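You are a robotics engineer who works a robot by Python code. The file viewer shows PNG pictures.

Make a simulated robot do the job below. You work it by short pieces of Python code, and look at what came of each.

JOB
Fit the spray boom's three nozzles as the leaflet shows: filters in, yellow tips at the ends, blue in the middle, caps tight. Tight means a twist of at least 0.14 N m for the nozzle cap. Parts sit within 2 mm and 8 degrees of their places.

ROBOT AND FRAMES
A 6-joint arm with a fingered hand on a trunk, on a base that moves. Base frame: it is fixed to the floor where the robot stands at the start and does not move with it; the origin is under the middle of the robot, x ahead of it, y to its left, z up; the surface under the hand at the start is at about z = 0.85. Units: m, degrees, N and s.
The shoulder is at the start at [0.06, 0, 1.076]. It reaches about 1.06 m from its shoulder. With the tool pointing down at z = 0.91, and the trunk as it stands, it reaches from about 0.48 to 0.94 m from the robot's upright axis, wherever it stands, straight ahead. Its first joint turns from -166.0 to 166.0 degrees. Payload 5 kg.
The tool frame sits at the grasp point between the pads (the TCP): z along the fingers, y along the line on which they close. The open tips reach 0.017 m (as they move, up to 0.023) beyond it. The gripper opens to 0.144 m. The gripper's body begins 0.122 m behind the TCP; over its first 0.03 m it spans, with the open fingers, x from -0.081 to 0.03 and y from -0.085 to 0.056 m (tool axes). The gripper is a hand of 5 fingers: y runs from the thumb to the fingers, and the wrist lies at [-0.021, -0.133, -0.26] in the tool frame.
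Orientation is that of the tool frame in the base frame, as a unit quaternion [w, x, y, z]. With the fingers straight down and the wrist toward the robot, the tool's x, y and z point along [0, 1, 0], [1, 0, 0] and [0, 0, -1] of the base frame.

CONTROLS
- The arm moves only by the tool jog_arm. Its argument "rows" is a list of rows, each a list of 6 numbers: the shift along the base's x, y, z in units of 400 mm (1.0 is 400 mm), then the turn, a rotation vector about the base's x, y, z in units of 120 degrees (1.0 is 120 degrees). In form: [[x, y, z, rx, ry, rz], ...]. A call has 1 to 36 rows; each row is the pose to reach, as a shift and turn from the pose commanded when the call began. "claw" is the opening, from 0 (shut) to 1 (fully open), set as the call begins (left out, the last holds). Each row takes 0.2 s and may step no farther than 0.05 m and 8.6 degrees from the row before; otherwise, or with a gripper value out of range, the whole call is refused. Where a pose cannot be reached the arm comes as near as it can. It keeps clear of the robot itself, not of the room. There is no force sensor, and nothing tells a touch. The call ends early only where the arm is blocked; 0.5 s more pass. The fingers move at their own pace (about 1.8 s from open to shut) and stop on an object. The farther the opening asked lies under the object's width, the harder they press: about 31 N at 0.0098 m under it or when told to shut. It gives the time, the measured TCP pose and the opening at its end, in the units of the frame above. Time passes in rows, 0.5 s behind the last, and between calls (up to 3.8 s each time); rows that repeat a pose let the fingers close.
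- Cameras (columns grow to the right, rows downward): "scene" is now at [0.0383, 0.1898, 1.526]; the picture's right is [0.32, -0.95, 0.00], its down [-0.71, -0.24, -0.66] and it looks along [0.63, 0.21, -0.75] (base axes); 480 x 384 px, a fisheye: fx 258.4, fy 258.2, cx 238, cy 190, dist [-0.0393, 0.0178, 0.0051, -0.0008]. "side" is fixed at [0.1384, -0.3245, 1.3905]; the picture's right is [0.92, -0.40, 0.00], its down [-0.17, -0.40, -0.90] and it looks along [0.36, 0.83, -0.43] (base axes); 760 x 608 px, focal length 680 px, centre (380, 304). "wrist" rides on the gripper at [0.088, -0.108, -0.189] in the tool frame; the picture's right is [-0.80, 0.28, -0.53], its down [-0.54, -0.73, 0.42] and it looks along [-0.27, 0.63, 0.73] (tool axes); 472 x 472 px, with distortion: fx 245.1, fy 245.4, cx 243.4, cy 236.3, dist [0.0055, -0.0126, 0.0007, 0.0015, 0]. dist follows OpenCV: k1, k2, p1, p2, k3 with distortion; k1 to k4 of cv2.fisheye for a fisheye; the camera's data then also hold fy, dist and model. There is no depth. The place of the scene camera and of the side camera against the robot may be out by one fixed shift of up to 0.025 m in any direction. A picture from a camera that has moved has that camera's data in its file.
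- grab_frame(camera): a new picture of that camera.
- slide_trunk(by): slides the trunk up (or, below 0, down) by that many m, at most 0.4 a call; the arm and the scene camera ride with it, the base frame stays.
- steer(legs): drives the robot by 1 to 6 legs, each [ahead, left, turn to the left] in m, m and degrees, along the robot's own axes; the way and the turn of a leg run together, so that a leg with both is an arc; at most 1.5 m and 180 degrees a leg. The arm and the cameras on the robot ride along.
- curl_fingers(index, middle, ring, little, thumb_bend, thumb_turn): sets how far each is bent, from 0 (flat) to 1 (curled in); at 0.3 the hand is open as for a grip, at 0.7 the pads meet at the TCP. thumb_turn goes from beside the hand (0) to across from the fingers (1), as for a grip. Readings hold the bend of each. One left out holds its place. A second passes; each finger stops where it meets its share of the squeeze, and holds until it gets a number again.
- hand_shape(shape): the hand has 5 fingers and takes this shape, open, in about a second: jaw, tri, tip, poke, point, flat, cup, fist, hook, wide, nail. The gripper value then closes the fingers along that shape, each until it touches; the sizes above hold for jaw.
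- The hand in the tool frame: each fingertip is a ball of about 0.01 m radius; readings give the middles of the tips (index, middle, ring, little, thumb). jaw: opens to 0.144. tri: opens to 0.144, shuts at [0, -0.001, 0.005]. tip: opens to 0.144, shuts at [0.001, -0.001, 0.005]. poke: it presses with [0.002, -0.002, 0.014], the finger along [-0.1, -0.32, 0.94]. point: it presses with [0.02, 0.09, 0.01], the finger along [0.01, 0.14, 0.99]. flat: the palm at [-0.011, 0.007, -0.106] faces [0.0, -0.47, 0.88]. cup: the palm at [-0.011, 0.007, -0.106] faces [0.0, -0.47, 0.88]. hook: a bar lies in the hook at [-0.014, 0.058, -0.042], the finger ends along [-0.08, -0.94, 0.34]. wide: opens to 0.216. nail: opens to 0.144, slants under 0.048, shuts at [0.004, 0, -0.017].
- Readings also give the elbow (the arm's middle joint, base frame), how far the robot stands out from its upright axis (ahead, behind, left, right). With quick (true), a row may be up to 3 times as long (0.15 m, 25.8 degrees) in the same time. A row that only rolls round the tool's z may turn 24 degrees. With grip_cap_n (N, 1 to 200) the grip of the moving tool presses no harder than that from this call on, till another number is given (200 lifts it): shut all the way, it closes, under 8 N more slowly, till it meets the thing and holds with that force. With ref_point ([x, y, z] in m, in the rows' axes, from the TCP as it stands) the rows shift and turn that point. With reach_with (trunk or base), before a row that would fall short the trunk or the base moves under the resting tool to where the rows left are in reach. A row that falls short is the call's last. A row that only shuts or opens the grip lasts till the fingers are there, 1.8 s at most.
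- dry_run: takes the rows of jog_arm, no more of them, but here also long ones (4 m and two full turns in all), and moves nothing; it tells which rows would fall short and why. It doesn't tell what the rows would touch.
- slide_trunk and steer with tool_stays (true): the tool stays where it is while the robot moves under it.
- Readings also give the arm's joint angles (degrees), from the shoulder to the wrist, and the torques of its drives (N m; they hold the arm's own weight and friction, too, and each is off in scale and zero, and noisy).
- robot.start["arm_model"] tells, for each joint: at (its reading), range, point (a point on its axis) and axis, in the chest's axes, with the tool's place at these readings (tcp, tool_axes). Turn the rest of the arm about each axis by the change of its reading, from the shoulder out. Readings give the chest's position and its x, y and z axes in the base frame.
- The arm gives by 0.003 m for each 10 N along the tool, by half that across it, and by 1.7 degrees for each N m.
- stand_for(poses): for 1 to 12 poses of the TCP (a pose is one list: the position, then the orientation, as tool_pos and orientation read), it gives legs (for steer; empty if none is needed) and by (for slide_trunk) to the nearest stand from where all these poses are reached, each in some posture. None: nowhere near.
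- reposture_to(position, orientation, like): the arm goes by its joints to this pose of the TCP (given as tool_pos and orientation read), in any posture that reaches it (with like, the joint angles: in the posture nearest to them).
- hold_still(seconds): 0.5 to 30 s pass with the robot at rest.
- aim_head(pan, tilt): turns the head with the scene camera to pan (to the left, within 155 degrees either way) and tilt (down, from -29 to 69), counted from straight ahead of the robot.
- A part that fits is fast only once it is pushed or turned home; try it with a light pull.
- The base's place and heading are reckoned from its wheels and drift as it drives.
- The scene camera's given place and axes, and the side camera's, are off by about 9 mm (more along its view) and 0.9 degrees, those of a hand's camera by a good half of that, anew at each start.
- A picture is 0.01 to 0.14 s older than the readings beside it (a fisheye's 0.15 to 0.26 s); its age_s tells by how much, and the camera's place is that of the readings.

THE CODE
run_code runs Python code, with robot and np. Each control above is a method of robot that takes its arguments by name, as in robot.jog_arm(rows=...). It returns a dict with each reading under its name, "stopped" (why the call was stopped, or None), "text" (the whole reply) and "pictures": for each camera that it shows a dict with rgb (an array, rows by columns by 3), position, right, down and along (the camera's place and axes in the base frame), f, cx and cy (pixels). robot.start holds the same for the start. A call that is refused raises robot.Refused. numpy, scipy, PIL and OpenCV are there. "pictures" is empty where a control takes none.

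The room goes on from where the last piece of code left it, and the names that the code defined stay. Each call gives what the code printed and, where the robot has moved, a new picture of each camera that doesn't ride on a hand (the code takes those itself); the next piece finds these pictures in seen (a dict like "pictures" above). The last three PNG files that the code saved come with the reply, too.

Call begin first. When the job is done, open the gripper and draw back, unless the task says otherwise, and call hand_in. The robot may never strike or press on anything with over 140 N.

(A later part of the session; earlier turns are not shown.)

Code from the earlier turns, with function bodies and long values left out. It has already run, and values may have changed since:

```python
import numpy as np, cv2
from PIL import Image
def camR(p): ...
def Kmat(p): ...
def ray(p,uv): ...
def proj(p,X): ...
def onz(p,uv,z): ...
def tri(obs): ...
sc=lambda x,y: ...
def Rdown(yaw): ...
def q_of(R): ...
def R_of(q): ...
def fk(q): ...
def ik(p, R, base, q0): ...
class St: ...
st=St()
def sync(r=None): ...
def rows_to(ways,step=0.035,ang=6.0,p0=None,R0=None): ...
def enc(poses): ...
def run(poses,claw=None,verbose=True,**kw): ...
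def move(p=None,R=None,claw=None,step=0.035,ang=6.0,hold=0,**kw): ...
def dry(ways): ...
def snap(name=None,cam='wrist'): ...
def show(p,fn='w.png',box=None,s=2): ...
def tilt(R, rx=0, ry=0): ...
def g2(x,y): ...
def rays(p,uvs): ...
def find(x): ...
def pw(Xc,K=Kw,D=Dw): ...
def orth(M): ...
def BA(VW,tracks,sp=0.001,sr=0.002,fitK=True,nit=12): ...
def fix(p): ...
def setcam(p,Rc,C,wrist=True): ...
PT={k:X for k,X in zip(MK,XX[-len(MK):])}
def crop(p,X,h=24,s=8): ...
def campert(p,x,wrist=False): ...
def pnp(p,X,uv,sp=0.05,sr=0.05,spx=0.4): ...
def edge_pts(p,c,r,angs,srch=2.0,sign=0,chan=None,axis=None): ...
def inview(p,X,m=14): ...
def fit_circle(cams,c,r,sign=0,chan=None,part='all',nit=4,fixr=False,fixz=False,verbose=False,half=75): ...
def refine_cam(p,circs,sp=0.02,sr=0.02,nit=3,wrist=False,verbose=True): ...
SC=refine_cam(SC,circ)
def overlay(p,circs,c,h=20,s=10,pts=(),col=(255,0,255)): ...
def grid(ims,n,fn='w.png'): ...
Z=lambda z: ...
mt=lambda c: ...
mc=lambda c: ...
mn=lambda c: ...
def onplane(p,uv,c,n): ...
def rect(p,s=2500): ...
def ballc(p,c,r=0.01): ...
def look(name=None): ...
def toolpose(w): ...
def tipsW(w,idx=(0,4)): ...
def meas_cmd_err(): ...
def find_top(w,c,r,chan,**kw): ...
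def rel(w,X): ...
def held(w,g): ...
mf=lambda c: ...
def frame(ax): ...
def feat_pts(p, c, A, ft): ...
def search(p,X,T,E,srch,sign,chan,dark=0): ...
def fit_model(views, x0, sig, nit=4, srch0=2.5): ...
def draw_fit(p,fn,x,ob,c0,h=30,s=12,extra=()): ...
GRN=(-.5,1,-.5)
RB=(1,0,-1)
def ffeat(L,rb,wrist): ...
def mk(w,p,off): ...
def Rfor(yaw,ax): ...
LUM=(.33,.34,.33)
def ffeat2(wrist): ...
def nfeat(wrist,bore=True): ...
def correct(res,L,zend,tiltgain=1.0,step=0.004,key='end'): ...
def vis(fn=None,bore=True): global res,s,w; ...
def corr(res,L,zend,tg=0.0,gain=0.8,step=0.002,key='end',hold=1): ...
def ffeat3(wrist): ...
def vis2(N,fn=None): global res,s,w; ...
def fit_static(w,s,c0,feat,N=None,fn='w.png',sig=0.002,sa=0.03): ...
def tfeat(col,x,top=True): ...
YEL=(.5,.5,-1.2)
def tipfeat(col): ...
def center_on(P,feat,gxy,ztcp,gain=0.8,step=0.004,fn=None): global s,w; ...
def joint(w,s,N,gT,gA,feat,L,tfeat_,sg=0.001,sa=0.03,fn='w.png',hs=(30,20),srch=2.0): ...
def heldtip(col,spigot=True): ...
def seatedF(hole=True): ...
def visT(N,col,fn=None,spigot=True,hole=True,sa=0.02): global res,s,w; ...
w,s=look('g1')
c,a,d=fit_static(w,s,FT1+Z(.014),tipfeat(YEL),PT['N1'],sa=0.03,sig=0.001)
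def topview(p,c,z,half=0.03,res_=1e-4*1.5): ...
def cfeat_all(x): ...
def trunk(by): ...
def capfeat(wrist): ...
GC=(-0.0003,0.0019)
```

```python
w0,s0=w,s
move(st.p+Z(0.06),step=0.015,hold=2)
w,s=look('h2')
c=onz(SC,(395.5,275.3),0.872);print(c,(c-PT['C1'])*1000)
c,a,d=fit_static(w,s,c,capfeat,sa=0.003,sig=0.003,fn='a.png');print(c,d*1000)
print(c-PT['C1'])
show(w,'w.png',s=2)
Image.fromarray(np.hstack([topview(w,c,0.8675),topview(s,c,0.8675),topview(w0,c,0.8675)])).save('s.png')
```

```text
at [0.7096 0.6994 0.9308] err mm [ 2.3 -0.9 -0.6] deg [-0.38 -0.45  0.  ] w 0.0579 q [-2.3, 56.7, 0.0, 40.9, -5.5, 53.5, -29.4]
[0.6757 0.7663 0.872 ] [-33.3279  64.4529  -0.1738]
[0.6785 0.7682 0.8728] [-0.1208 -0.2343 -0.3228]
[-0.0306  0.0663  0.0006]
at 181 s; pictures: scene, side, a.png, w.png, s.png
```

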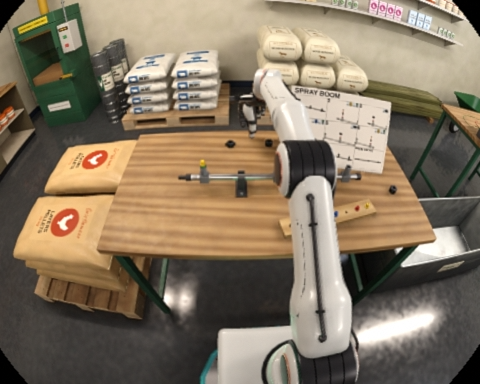

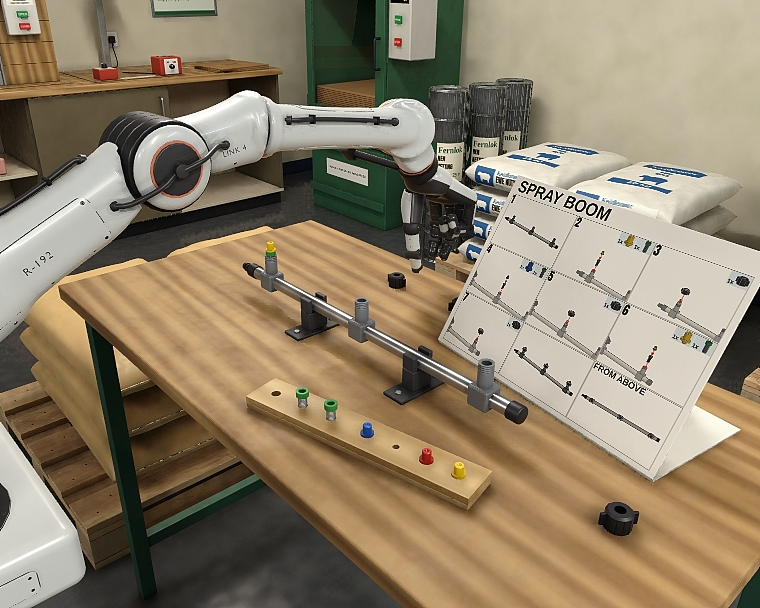

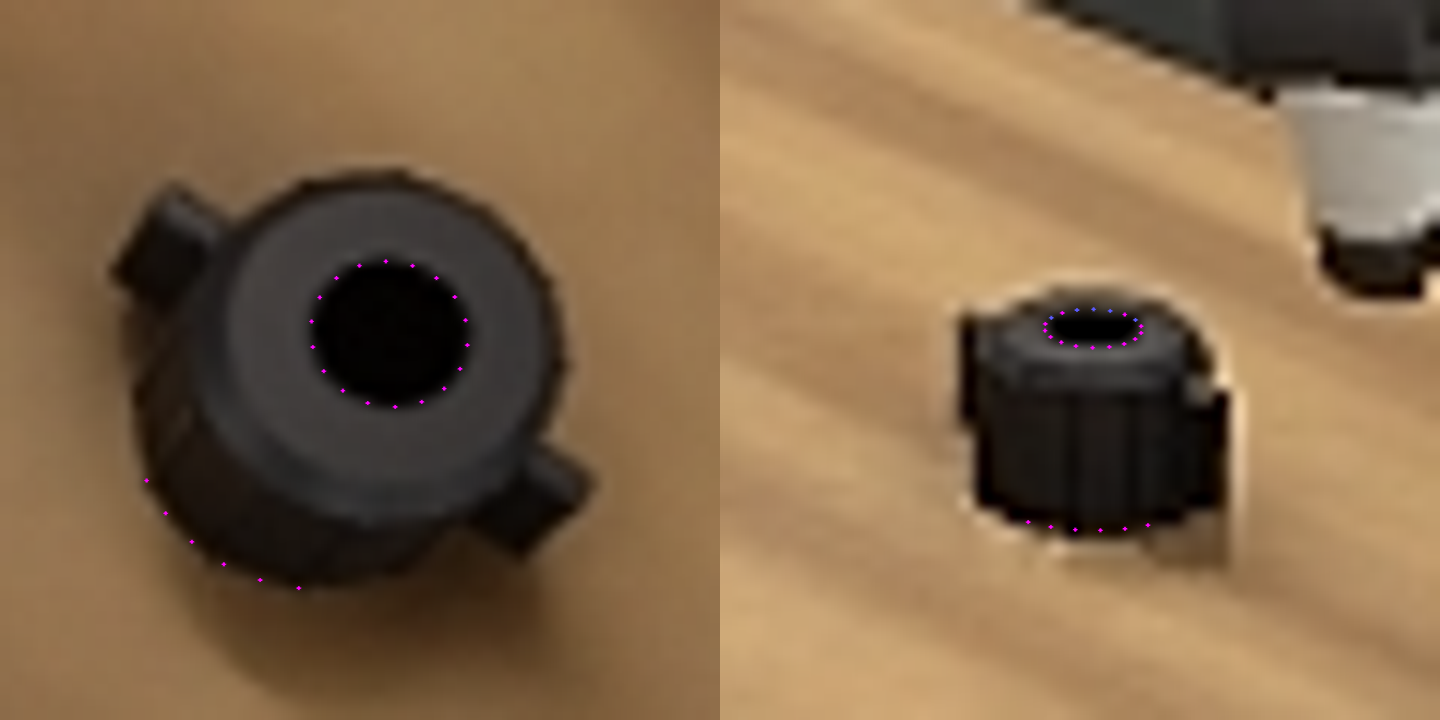

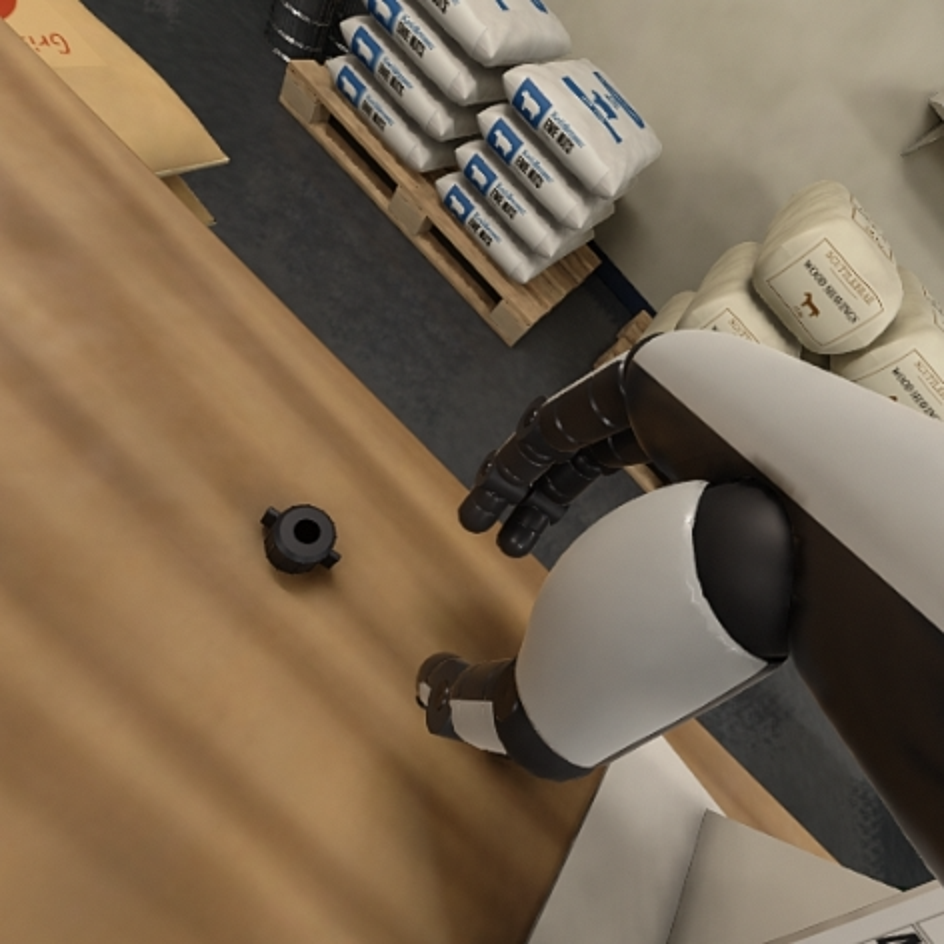

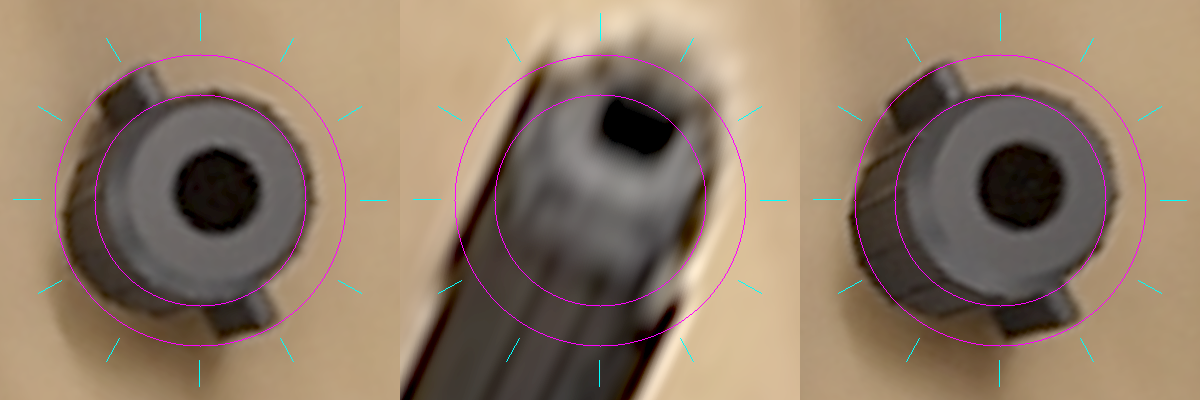

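```python
PT['C1']=np.r_[c[:2],0.872]
def dark_at(p,X):
    u,v=np.round(proj(p,X)).astype(int);return p['rgb'][v-1:v+2,u-1:u+2].mean()
def cap_center(P,z,step=0.005,fn=None):
    w_,s_=look()
    if dark_at(w_,P)>25: show(w_);raise RuntimeError('cap not at its place')
    return center_on(P,capfeat,GC,z,step=step,fn=fn)
R1=Rdown(28)
print(dry([(PT['C1']+Z(0.05),R1),(PT['C1']-Z(0.004),R1)])[:200])
move(PT['C1']+Z(0.05)-R1.apply([GC[0],GC[1],0]),R1,step=0.02,hold=1)
move(st.p-Z(0.02),step=0.01,hold=1)
cap_center(PT['C1'],0.882,0.007)
cap_center(PT['C1'],0.871,0.003)
cap_center(PT['C1'],None)
grid([overlay(p,[],PT['C1']-Z(.005),h,720//(2*h)) for p,h in ((w,60),(s,36))],2)
```

```text
every row is in reach
fingertips at the last pose, as now bent (base frame): [[0.706, 0.797, 0.863], [0.719, 0.775, 0.864], [0.685, 0.733, 0.948], [0.692, 0.717, 0.957], [0.643, 0.75, 0.865]]
at [0.6778 0.7667 0.923 ] err mm [ 1.1 -0.8  1. ] deg [-0.51  0.04  0.25] w 0.0579 q [-8.8, 56.2, 0.0, 43.1, -13.2, 51.1, -14.4]
at [0.6766 0.7679 0.9044] err mm [-0.1  0.4  2.4] deg [-0.31 -0.08  0.41] w 0.0579 q [-8.9, 56.5, 0.0, 45.1, -12.3, 48.2, -13.7]
rel [-0.48  1.82 32.04] tcp z 0.9042 [0.0118, 0.0377, 0.0063] [0.0001, -0.0403, 0.0044]
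at [0.6778 0.7655 0.8808] err mm [ 1.1 -1.9  1. ] deg [-0.35  0.08  0.41] w 0.0579 q [-8.7, 57.4, 0.0, 46.8, -11.2, 45.2, -13.1]
rel [1.66 1.87 8.67] tcp z 0.8809 [0.0118, 0.0377, 0.0063] [0.0001, -0.0403, 0.0044]
at [0.6757 0.7691 0.8701] err mm [-0.2  0.4  0.2] deg [-0.35  0.08  0.41] w 0.0579 q [-8.9, 57.8, 0.0, 47.5, -11.0, 43.9, -12.4]
rel [-0.63  1.97 -2.28] tcp z 0.8699 [0.0118, 0.0377, 0.0063] [0.0001, -0.0403, 0.0044]
at 185 s; pictures: scene, side, w.png
```

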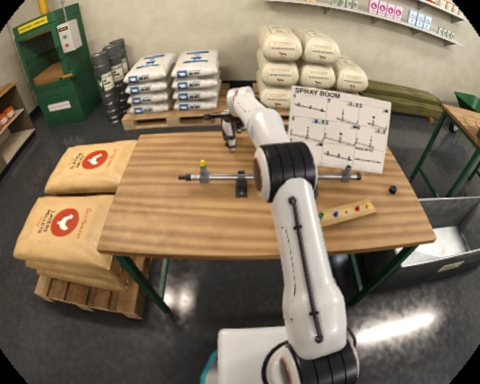

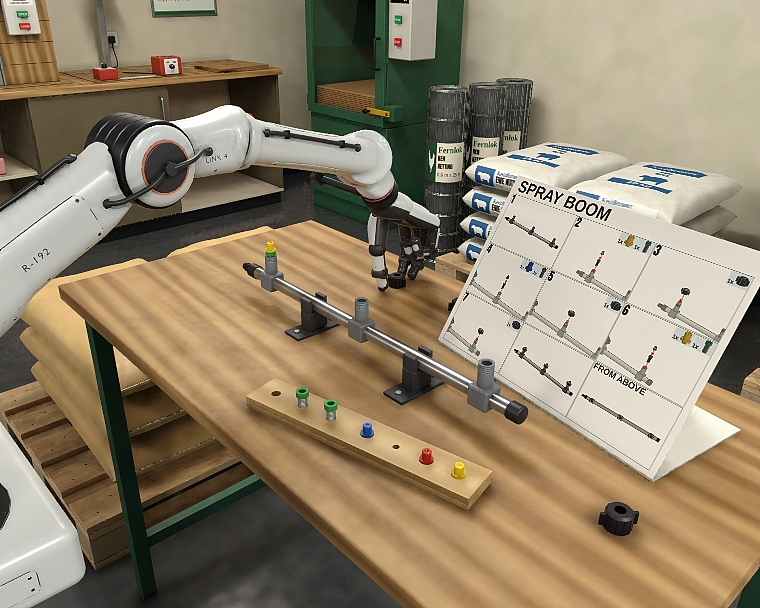

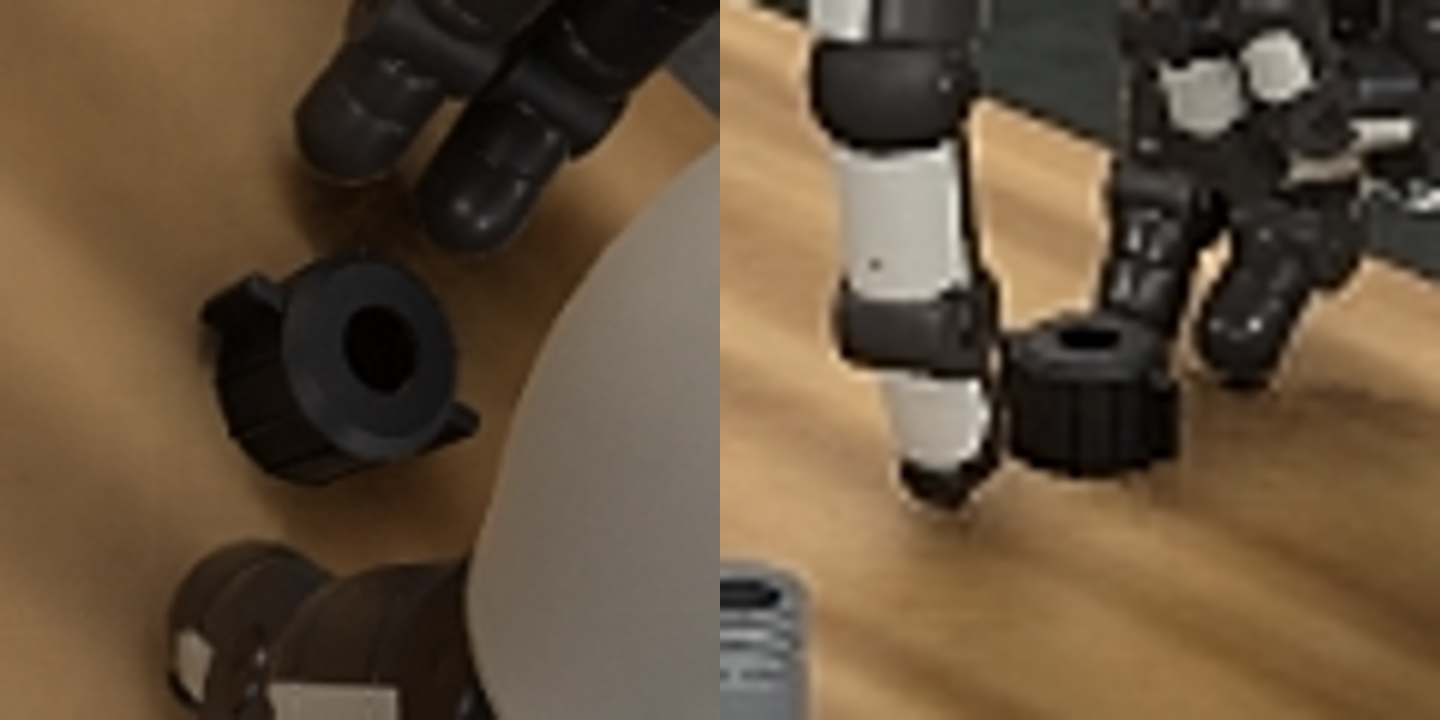

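```python
move(claw=0.25,hold=1,verbose=False)
r=move(claw=0.125,hold=4,grip_cap_n=14);print(r['fingertips'])
w0,s0=look('i0')
r=move(st.p+Z(0.012),step=0.003,hold=2);print(r['fingertips'])
w,s=look('i1')
grid([overlay(p,[],PT['C1']+Z(z),h,720//(2*h)) for p,h,z in ((w0,45,-.005),(s0,30,-.005),(w,45,.007),(s,30,.007))],2)
```

```text
at [0.6758 0.7691 0.8704] err mm [-0.1  0.4  0.5] deg [-0.35  0.08  0.41] w 0.0232 q [-8.9, 57.8, 0.0, 47.5, -11.1, 43.9, -12.4]
[[0.0114, 0.0207, 0.0051], [-0.012, 0.0215, 0.0065], [-0.0346, -0.0087, -0.0895], [-0.0517, -0.0088, -0.0987], [-0.0001, -0.021, 0.0039]]
at [0.676  0.7689 0.8815] err mm [ 0.1  0.2 -0.4] deg [-0.35  0.08  0.41] w 0.0232 q [-8.9, 57.0, 0.0, 47.2, -11.4, 45.1, -12.8]
[[0.0114, 0.0207, 0.0051], [-0.012, 0.0215, 0.0065], [-0.0357, -0.0076, -0.0929], [-0.0523, -0.0074, -0.0989], [0.0002, -0.0217, 0.0039]]
at 190 s; pictures: scene, side, w.png
```

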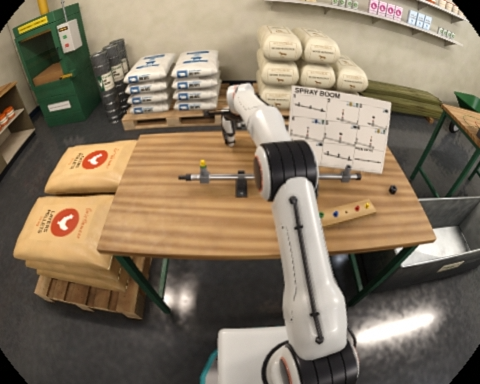

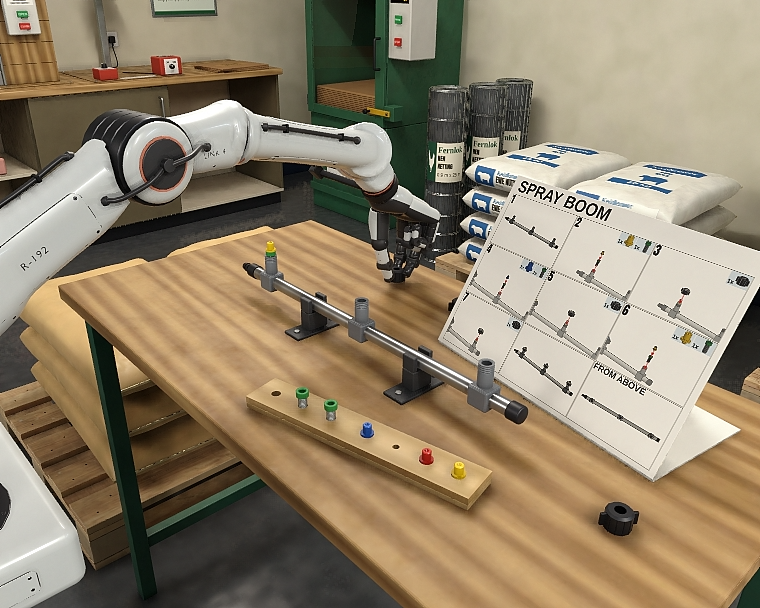

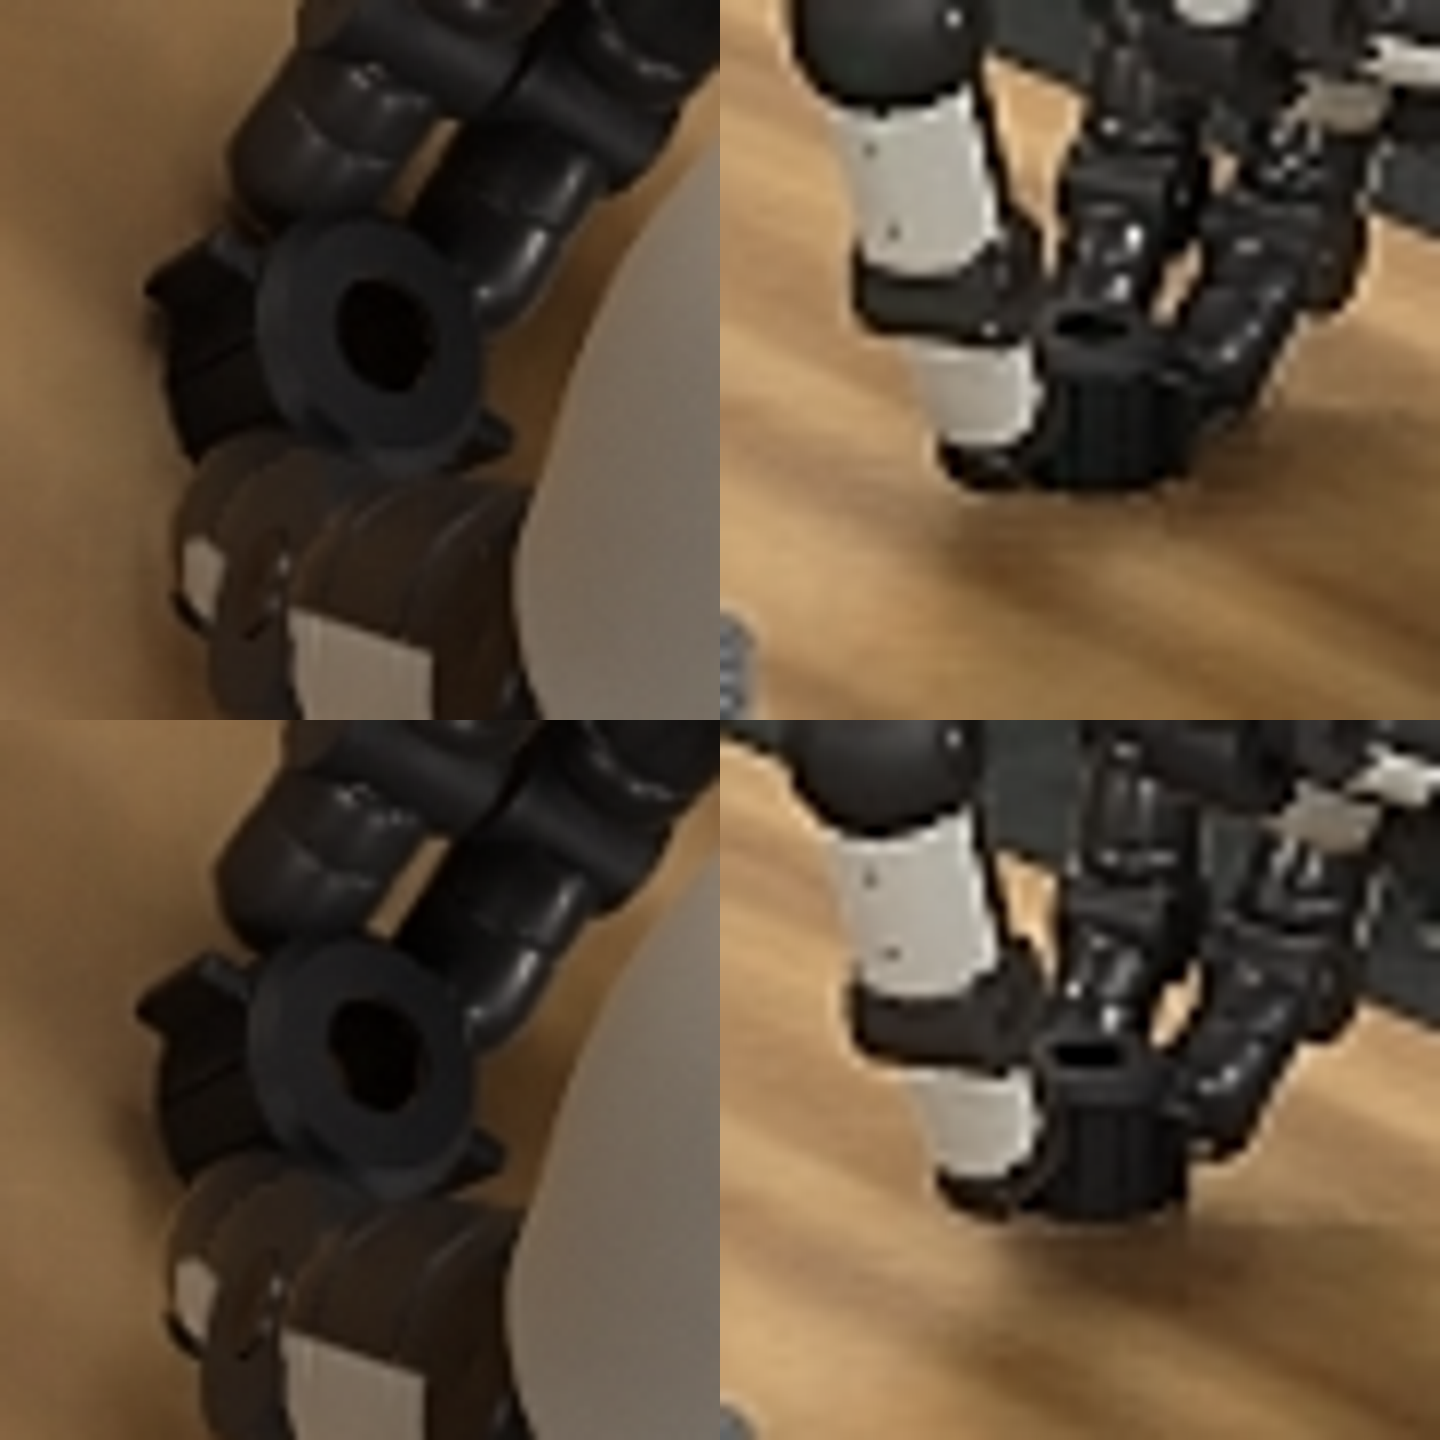

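```python
HC=0.022
gT=np.array([-0.0003,0.0022,-0.002]);gA=np.array([0,0,-1.])
move(st.p+Z(0.05),step=0.015,verbose=False)
move([0.60,0.77,1.02],step=0.02,verbose=False)
R1=Rdown(10)
move(PT['N1']+Z(0.06+HC)-R1.apply(gT),R1,step=0.02,ang=4,verbose=False)
move(PT['N1']+Z(0.035+HC)-R1.apply(gT),R1,step=0.008,hold=2)
def heldcap(wrist):
    if wrist: return [('c',0,.0064,0,345,24,1,LUM),('c',-HC,.0157,150,205,10,1,LUM),('c',-.0025,.0157,-35,5,5,1,LUM)]
    return [('c',0,.0064,90,270,9,1,LUM),('c',-HC,.0157,115,245,16,1,LUM)]
def stack(tip=True,col=YEL):
    def f(wrist):
        if wrist: return [('l',-.002,-.022,.0105,1,8,1,RB,0),('c',-.0325,.0105,130,220,10,0,LUM)]+([('c',.0002,.009,110,230,9,-1,GRN)] if tip else [])
        return [('l',-.010,-.022,.0105,1,8,1,LUM,0),('l',-.010,-.022,.0105,-1,8,1,LUM,0)]+([('c',.0002,.009,130,230,7,-1,GRN)] if tip else [])
    return f
w,s=look('j1');res=joint(w,s,PT['N1'],gT,gA,heldcap,HC,stack(),sa=0.04,hs=(45,30))
```

```text
at [0.4277 0.7787 1.005 ] err mm [0.1 1.8 1. ] deg [-0.34  0.13  0.23] w 0.0232 q [-26.8, 16.6, 0.0, 94.2, -44.1, 49.2, 40.6]
gT [ 0.09  2.79 -2.21] gA [0.004 0.01 ] d [-0.61 -0.51 -0.3 ] | top [-0.67  1.24 58.19] end [-0.95  0.96 36.19] tilt [0.7 0.7]
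at 197 s; pictures: scene, side, w.png
```

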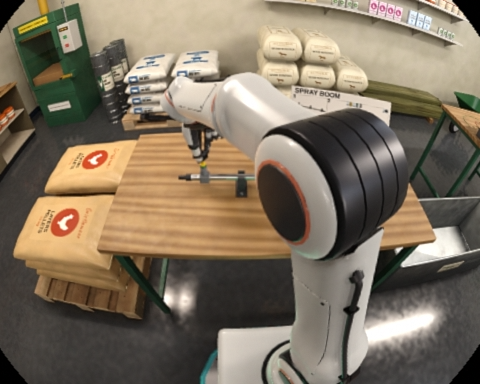

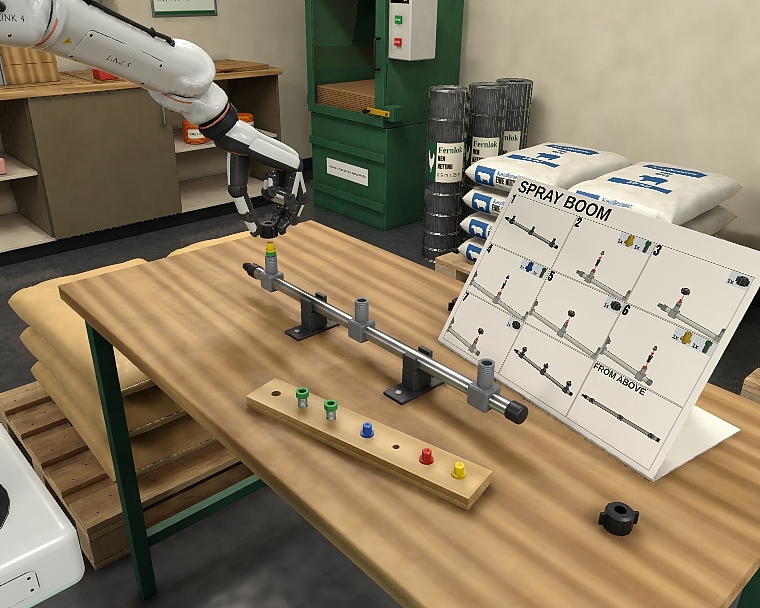

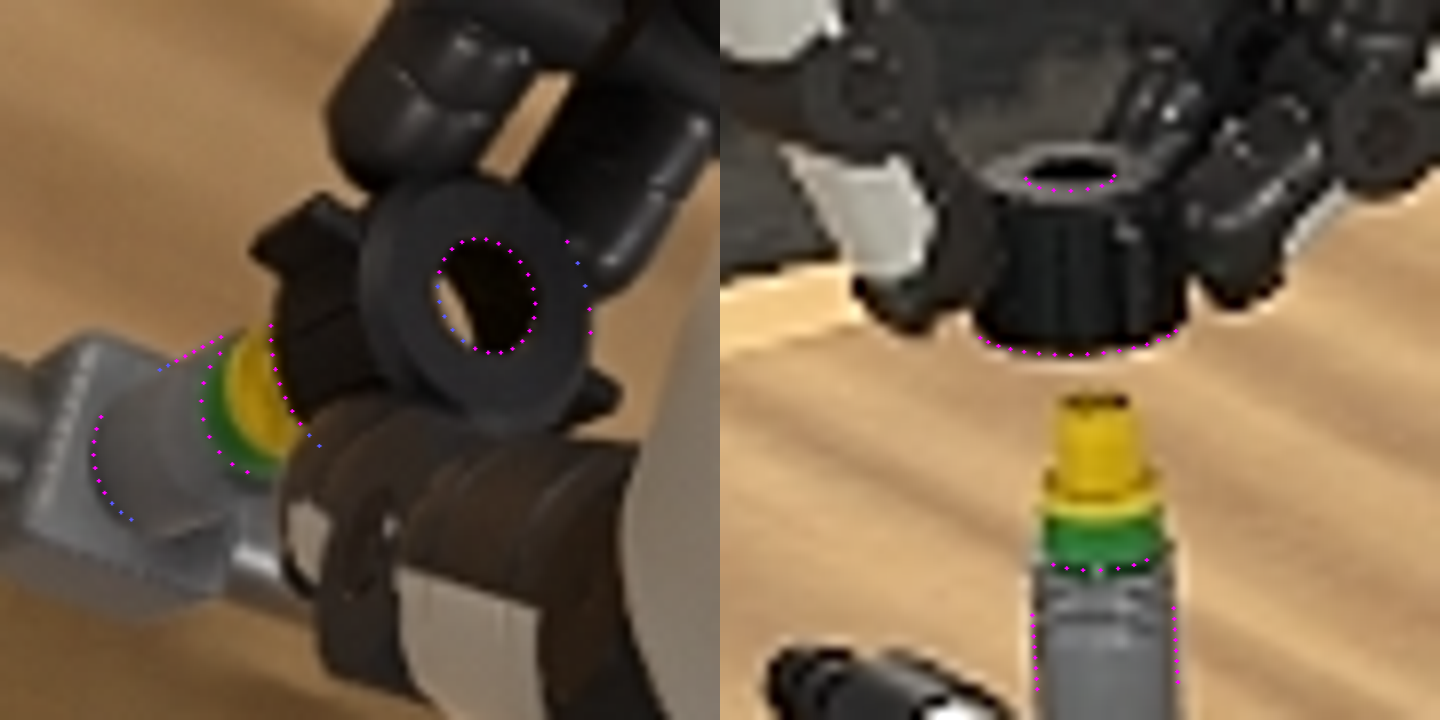

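```python
def visC(N,fn=None,tip=True,sa=0.01,sg=0.0007):
    global w,s,res
    w,s=look();res=joint(w,s,N,res['gT'],res['gA'],heldcap,HC,stack(tip),sa=sa,sg=sg,fn=fn,hs=(45,30));return res
corr(res,HC,0.024,0.7,0.8,step=0.004);visC(PT['N1'])
corr(res,HC,0.013,0,0.8,step=0.003);visC(PT['N1'],'a.png')
if np.linalg.norm(res['end'][:2])>0.0008: corr(res,HC,0.013,0,0.7,step=0.003);visC(PT['N1'],'a.png')
corr(res,HC,0.007,0,0.7,step=0.002);visC(PT['N1'],'w.png',tip=False)
```

```text
at [0.4292 0.7763 0.9914] err mm [ 1.   0.4 -0.3] deg [-0.3   0.04  0.14] w 0.0225 q [-26.6, 16.6, 0.0, 96.4, -45.1, 45.9, 43.9]
gT [ 0.1   2.55 -2.53] gA [0.004 0.012] d [ 0.09 -0.11 -0.54] | top [ 1.66 -0.59 44.74] end [ 1.65 -0.64 22.74] tilt [0.  0.1]
at [0.4277 0.7783 0.9828] err mm [0.8 1.9 0.8] deg [-0.14  0.06  0.14] w 0.0225 q [-26.8, 17.2, 0.0, 97.1, -45.7, 44.7, 45.6]
gT [-0.04  2.79 -2.35] gA [0.   0.01] d [ 0.66 -0.88 -1.27] | top [ 0.98  0.73 35.2 ] end [ 0.98  0.83 13.2 ] tilt [-0.  -0.3]
at [0.4257 0.7776 0.9815] err mm [-0.5  1.8 -0.3] deg [-0.14  0.06  0.14] w 0.0225 q [-26.8, 17.0, 0.0, 97.4, -45.8, 44.7, 45.8]
gT [ 0.03  2.7  -2.51] gA [-0.006  0.014] d [ 0.95 -0.69 -0.84] | top [-0.64  0.45 35.15] end [-0.76  0.64 13.15] tilt [ 0.3 -0.5]
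at [0.4266 0.7758 0.976 ] err mm [-0.2  0.4  0.4] deg [-0.3   0.04  0.14] w 0.0225 q [-26.7, 17.2, 0.0, 97.9, -46.0, 43.9, 46.4]
gT [ 0.07  2.58 -2.51] gA [-0.006  0.014] d [ 0.98 -1.45 -0.51] | top [ 0.08 -1.3  29.7 ] end [-0.02 -1.11  7.7 ] tilt [ 0.3 -0.5]
at 201 s; pictures: scene, side, a.png, w.png
```

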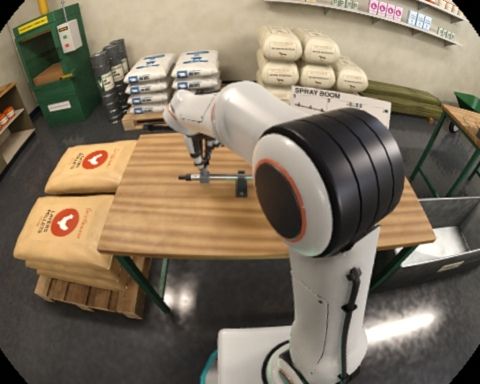

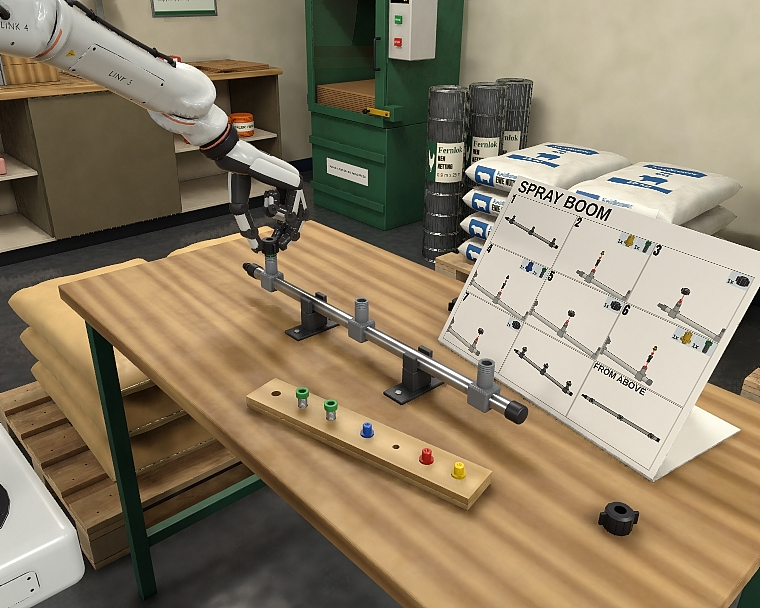

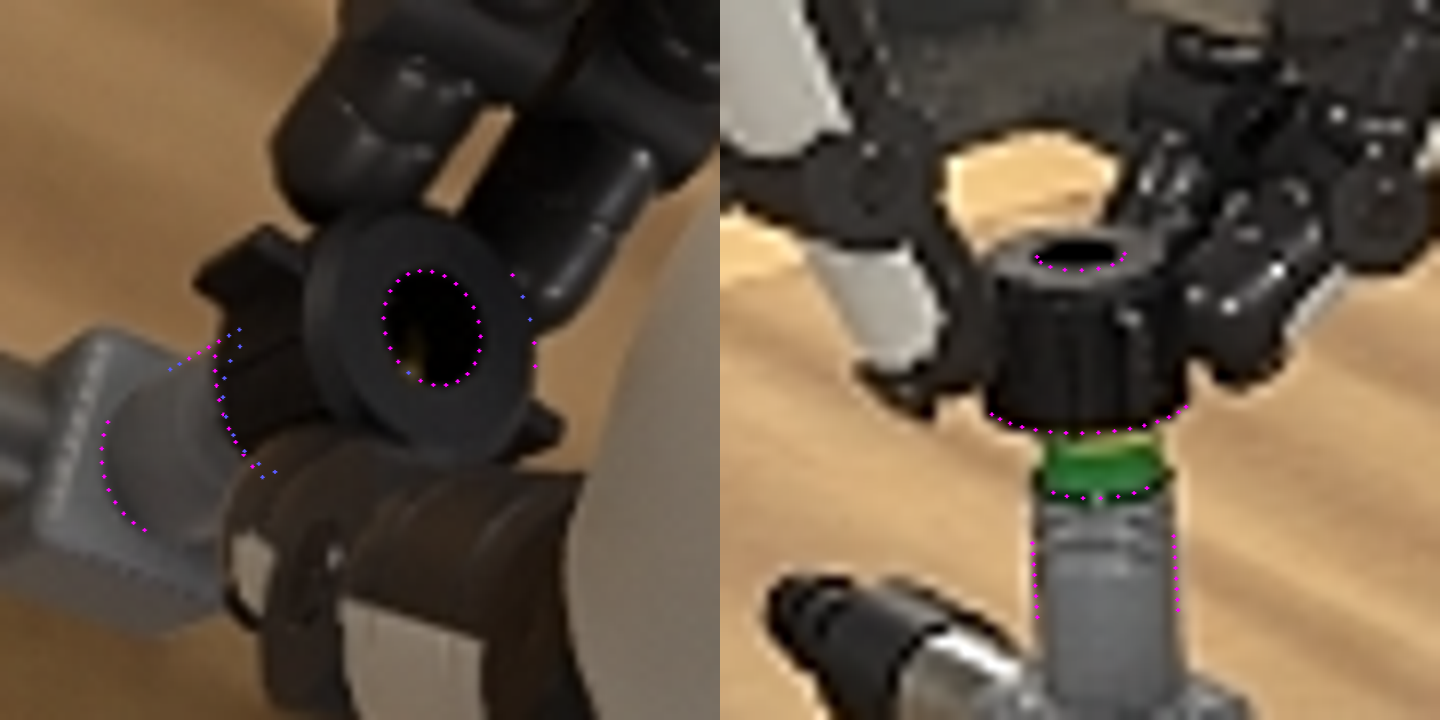

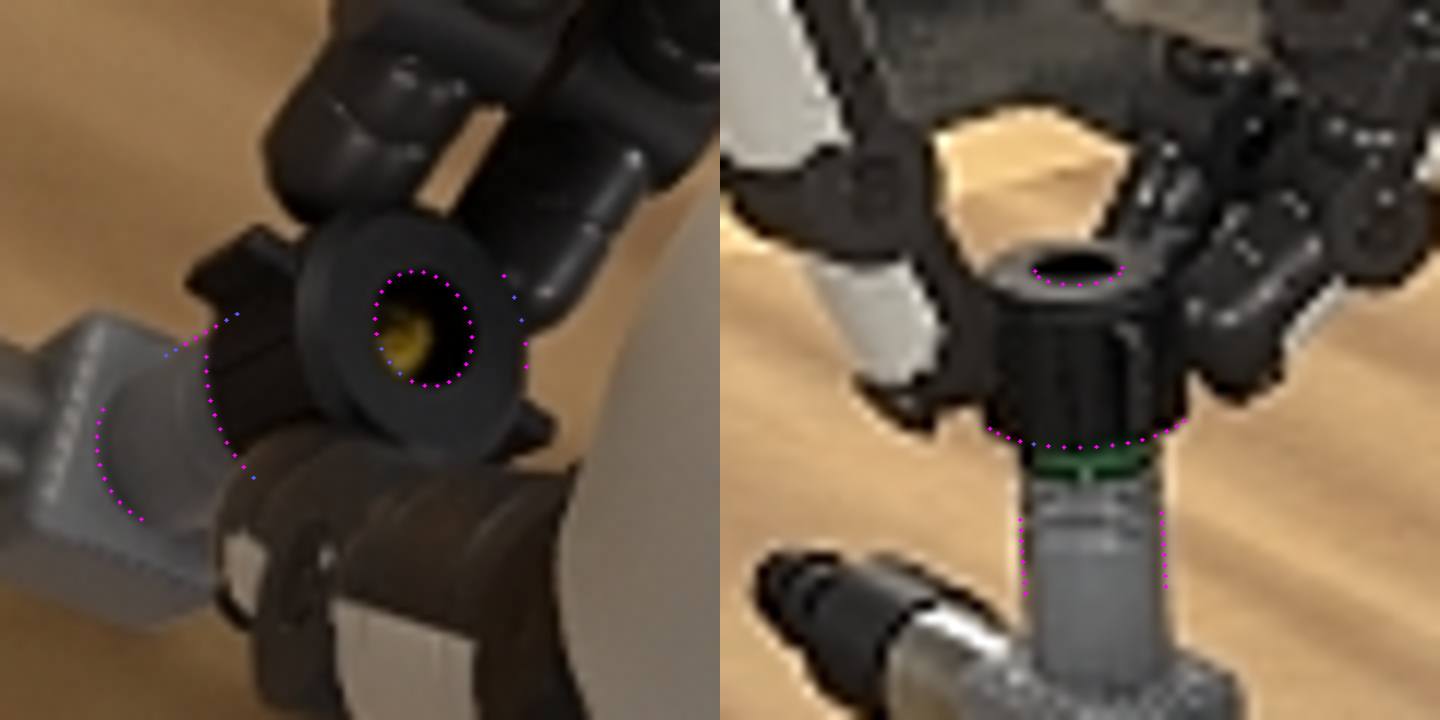

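```python
def heldcap(wrist):
    if wrist: return [('c',0,.0064,0,345,24,0,LUM),('c',-HC,.0157,150,205,10,1,LUM),('c',-.0025,.0157,-35,5,5,1,LUM),('c',-.0025,.0157,130,210,9,-1,LUM)]
    return [('c',-HC,.0157,115,245,16,1,LUM)]
ims=[]
for z in (0.004,0.001):
    corr(res,HC,z,0,0.4,step=0.0015);visC(PT['N1'],None,tip=False,sg=0.0005)
    print(st.last['fingertips'][0],st.last['fingertips'][1],st.last['fingertips'][4],st.last['joint torques'])
    ims+=[overlay(p,[],PT['N1']+Z(.012),h,720//(2*h)) for p,h in ((w,36),(s,24))]
grid(ims,2)
```

```text
at [0.4265 0.7772 0.9732] err mm [-0.3  1.4  1.3] deg [-0.3   0.04  0.14] w 0.0225 q [-26.8, 17.6, 0.0, 98.0, -46.3, 43.5, 47.2]
gT [-0.52  2.43 -2.23] gA [-0.018  0.022] d [ 0.4  -0.75 -0.97] | top [ 0.05 -0.6  24.71] end [-0.25 -0.18  2.72] tilt [ 0.8 -1.1]
[0.0123, 0.0208, 0.0046] [-0.0133, 0.0215, 0.0064] [0.0003, -0.021, 0.0039] [-0.55, -24.08, 0.93, -13.82, -1.51, -1.37, 0.19]
at [0.4265 0.778  0.9714] err mm [-0.4  2.1  1.2] deg [-0.3   0.04  0.14] w 0.0224 q [-26.8, 17.6, 0.0, 98.1, -46.4, 43.3, 47.4]
gT [-1.12  2.29 -1.93] gA [-0.02   0.023] d [ 1.14 -1.15 -0.44] | top [-0.06 -0.9  23.63] end [-0.45 -0.47  1.64] tilt [ 1.  -1.1]
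[0.012, 0.02, 0.0047] [-0.0133, 0.0215, 0.0064] [-0.0004, -0.022, 0.0035] [-0.92, -24.15, -0.02, -14.13, -1.56, -1.27, 0.0]
at 203 s; pictures: scene, side, w.png
```

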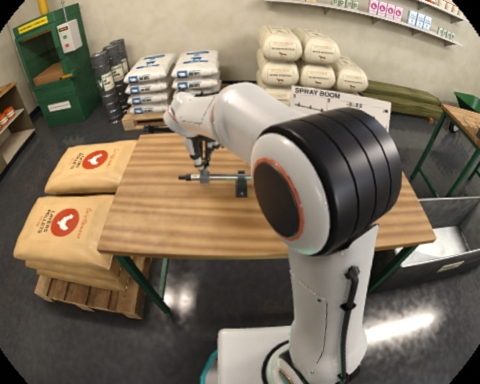

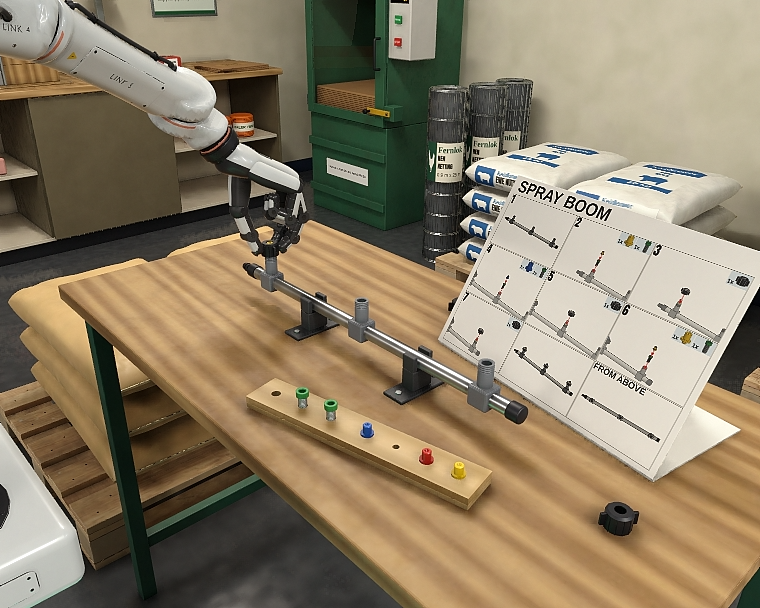

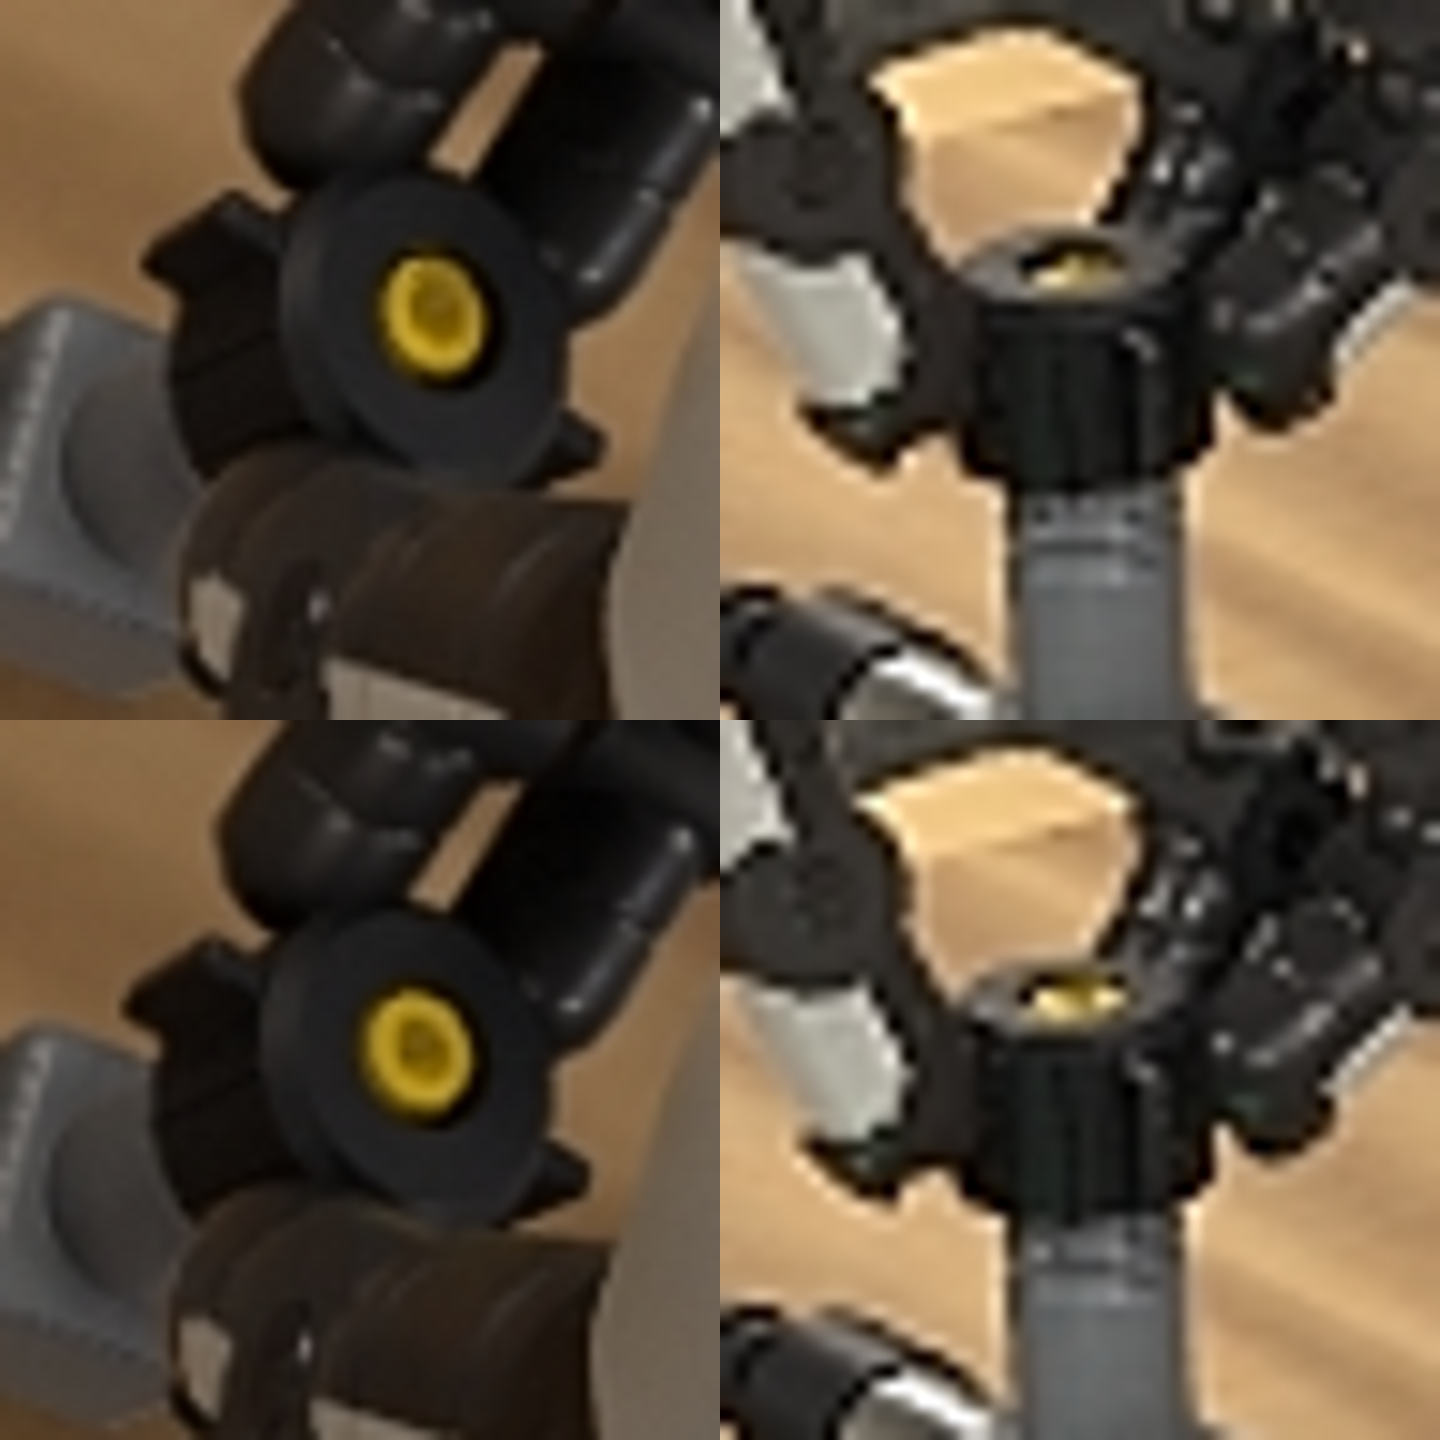

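```python
ims=[]
for i in range(4):
    move(st.p-Z(0.0015),hold=1);visC(PT['N1'],None,tip=False,sg=0.0005)
    print('   cmd z',st.p[2].round(4),st.last['fingertips'][0],st.last['fingertips'][1],st.last['fingertips'][4],st.last['joint torques'])
    ims+=[overlay(p,[],PT['N1']+Z(.012),h,384//(2*h)) for p,h in ((w,32),(s,24))]
    if st.last['tool_pos'][2]-st.p[2]>0.003: break
grid(ims[0::2]+ims[1::2],len(ims)//2)
```

```text
at [0.4277 0.7774 0.9693] err mm [0.8 1.5 0.6] deg [-0.3   0.04  0.14] w 0.0228 q [-26.7, 17.9, 0.0, 98.0, -46.4, 43.2, 47.5]
gT [-1.23  2.5  -1.39] gA [-0.022  0.025] d [ 0.56 -0.09 -1.02] | top [ 1.24 -0.41 21.65] end [ 0.83  0.04 -0.34] tilt [ 1.1 -1.2]
   cmd z 0.9687 [0.012, 0.02, 0.0047] [-0.0133, 0.0215, 0.0064] [-0.0004, -0.022, 0.0035] [-0.68, -24.34, 0.64, -14.42, -1.35, -1.37, 0.03]
at [0.4289 0.776  0.9682] err mm [2.  0.1 1. ] deg [-0.3   0.04  0.14] w 0.0226 q [-26.7, 18.0, 0.0, 98.2, -46.6, 42.9, 47.8]
gT [-1.1   2.86 -1.91] gA [-0.028  0.031] d [-0.73 -0.18 -0.7 ] | top [ 0.75 -1.3  20.06] end [ 0.16 -0.72 -1.92] tilt [ 1.5 -1.5]
   cmd z 0.9672 [0.0116, 0.019, 0.0057] [-0.0133, 0.0215, 0.0064] [-0.0004, -0.022, 0.0035] [-0.64, -25.55, 0.44, -14.24, -1.44, -1.61, 0.1]
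at [0.4278 0.7776 0.967 ] err mm [0.9 1.7 1.3] deg [-0.3   0.04  0.14] w 0.0226 q [-26.8, 17.9, 0.0, 98.4, -46.8, 42.8, 48.1]
gT [-1.12  3.16 -2.32] gA [-0.034  0.035] d [ 0.82 -0.6  -0.5 ] | top [ 1.72 -0.65 19.86] end [ 1.05  0.06 -2.12] tilt [ 1.7 -1.9]
   cmd z 0.9657 [0.0124, 0.02, 0.0046] [-0.0129, 0.0217, 0.005] [-0.0012, -0.0206, 0.0043] [-1.96, -24.67, 0.77, -13.95, -0.79, -1.52, 0.14]
at [0.4279 0.7774 0.9668] err mm [1.  1.5 2.6] deg [-0.12 -0.11  0.14] w 0.0221 q [-26.7, 17.9, 0.0, 98.4, -46.7, 42.6, 48.1]
gT [-0.86  3.43 -2.45] gA [-0.038  0.04 ] d [ 0.35 -0.59 -0.95] | top [ 1.8  -0.47 20.09] end [ 1.06  0.34 -1.89] tilt [ 1.9 -2.1]
   cmd z 0.9642 [0.0124, 0.02, 0.0046] [-0.0129, 0.0217, 0.005] [-0.0012, -0.0206, 0.0043] [-1.4, -22.72, 0.24, -12.86, -0.94, -1.47, 0.11]
at 205 s; pictures: scene, side, w.png
```

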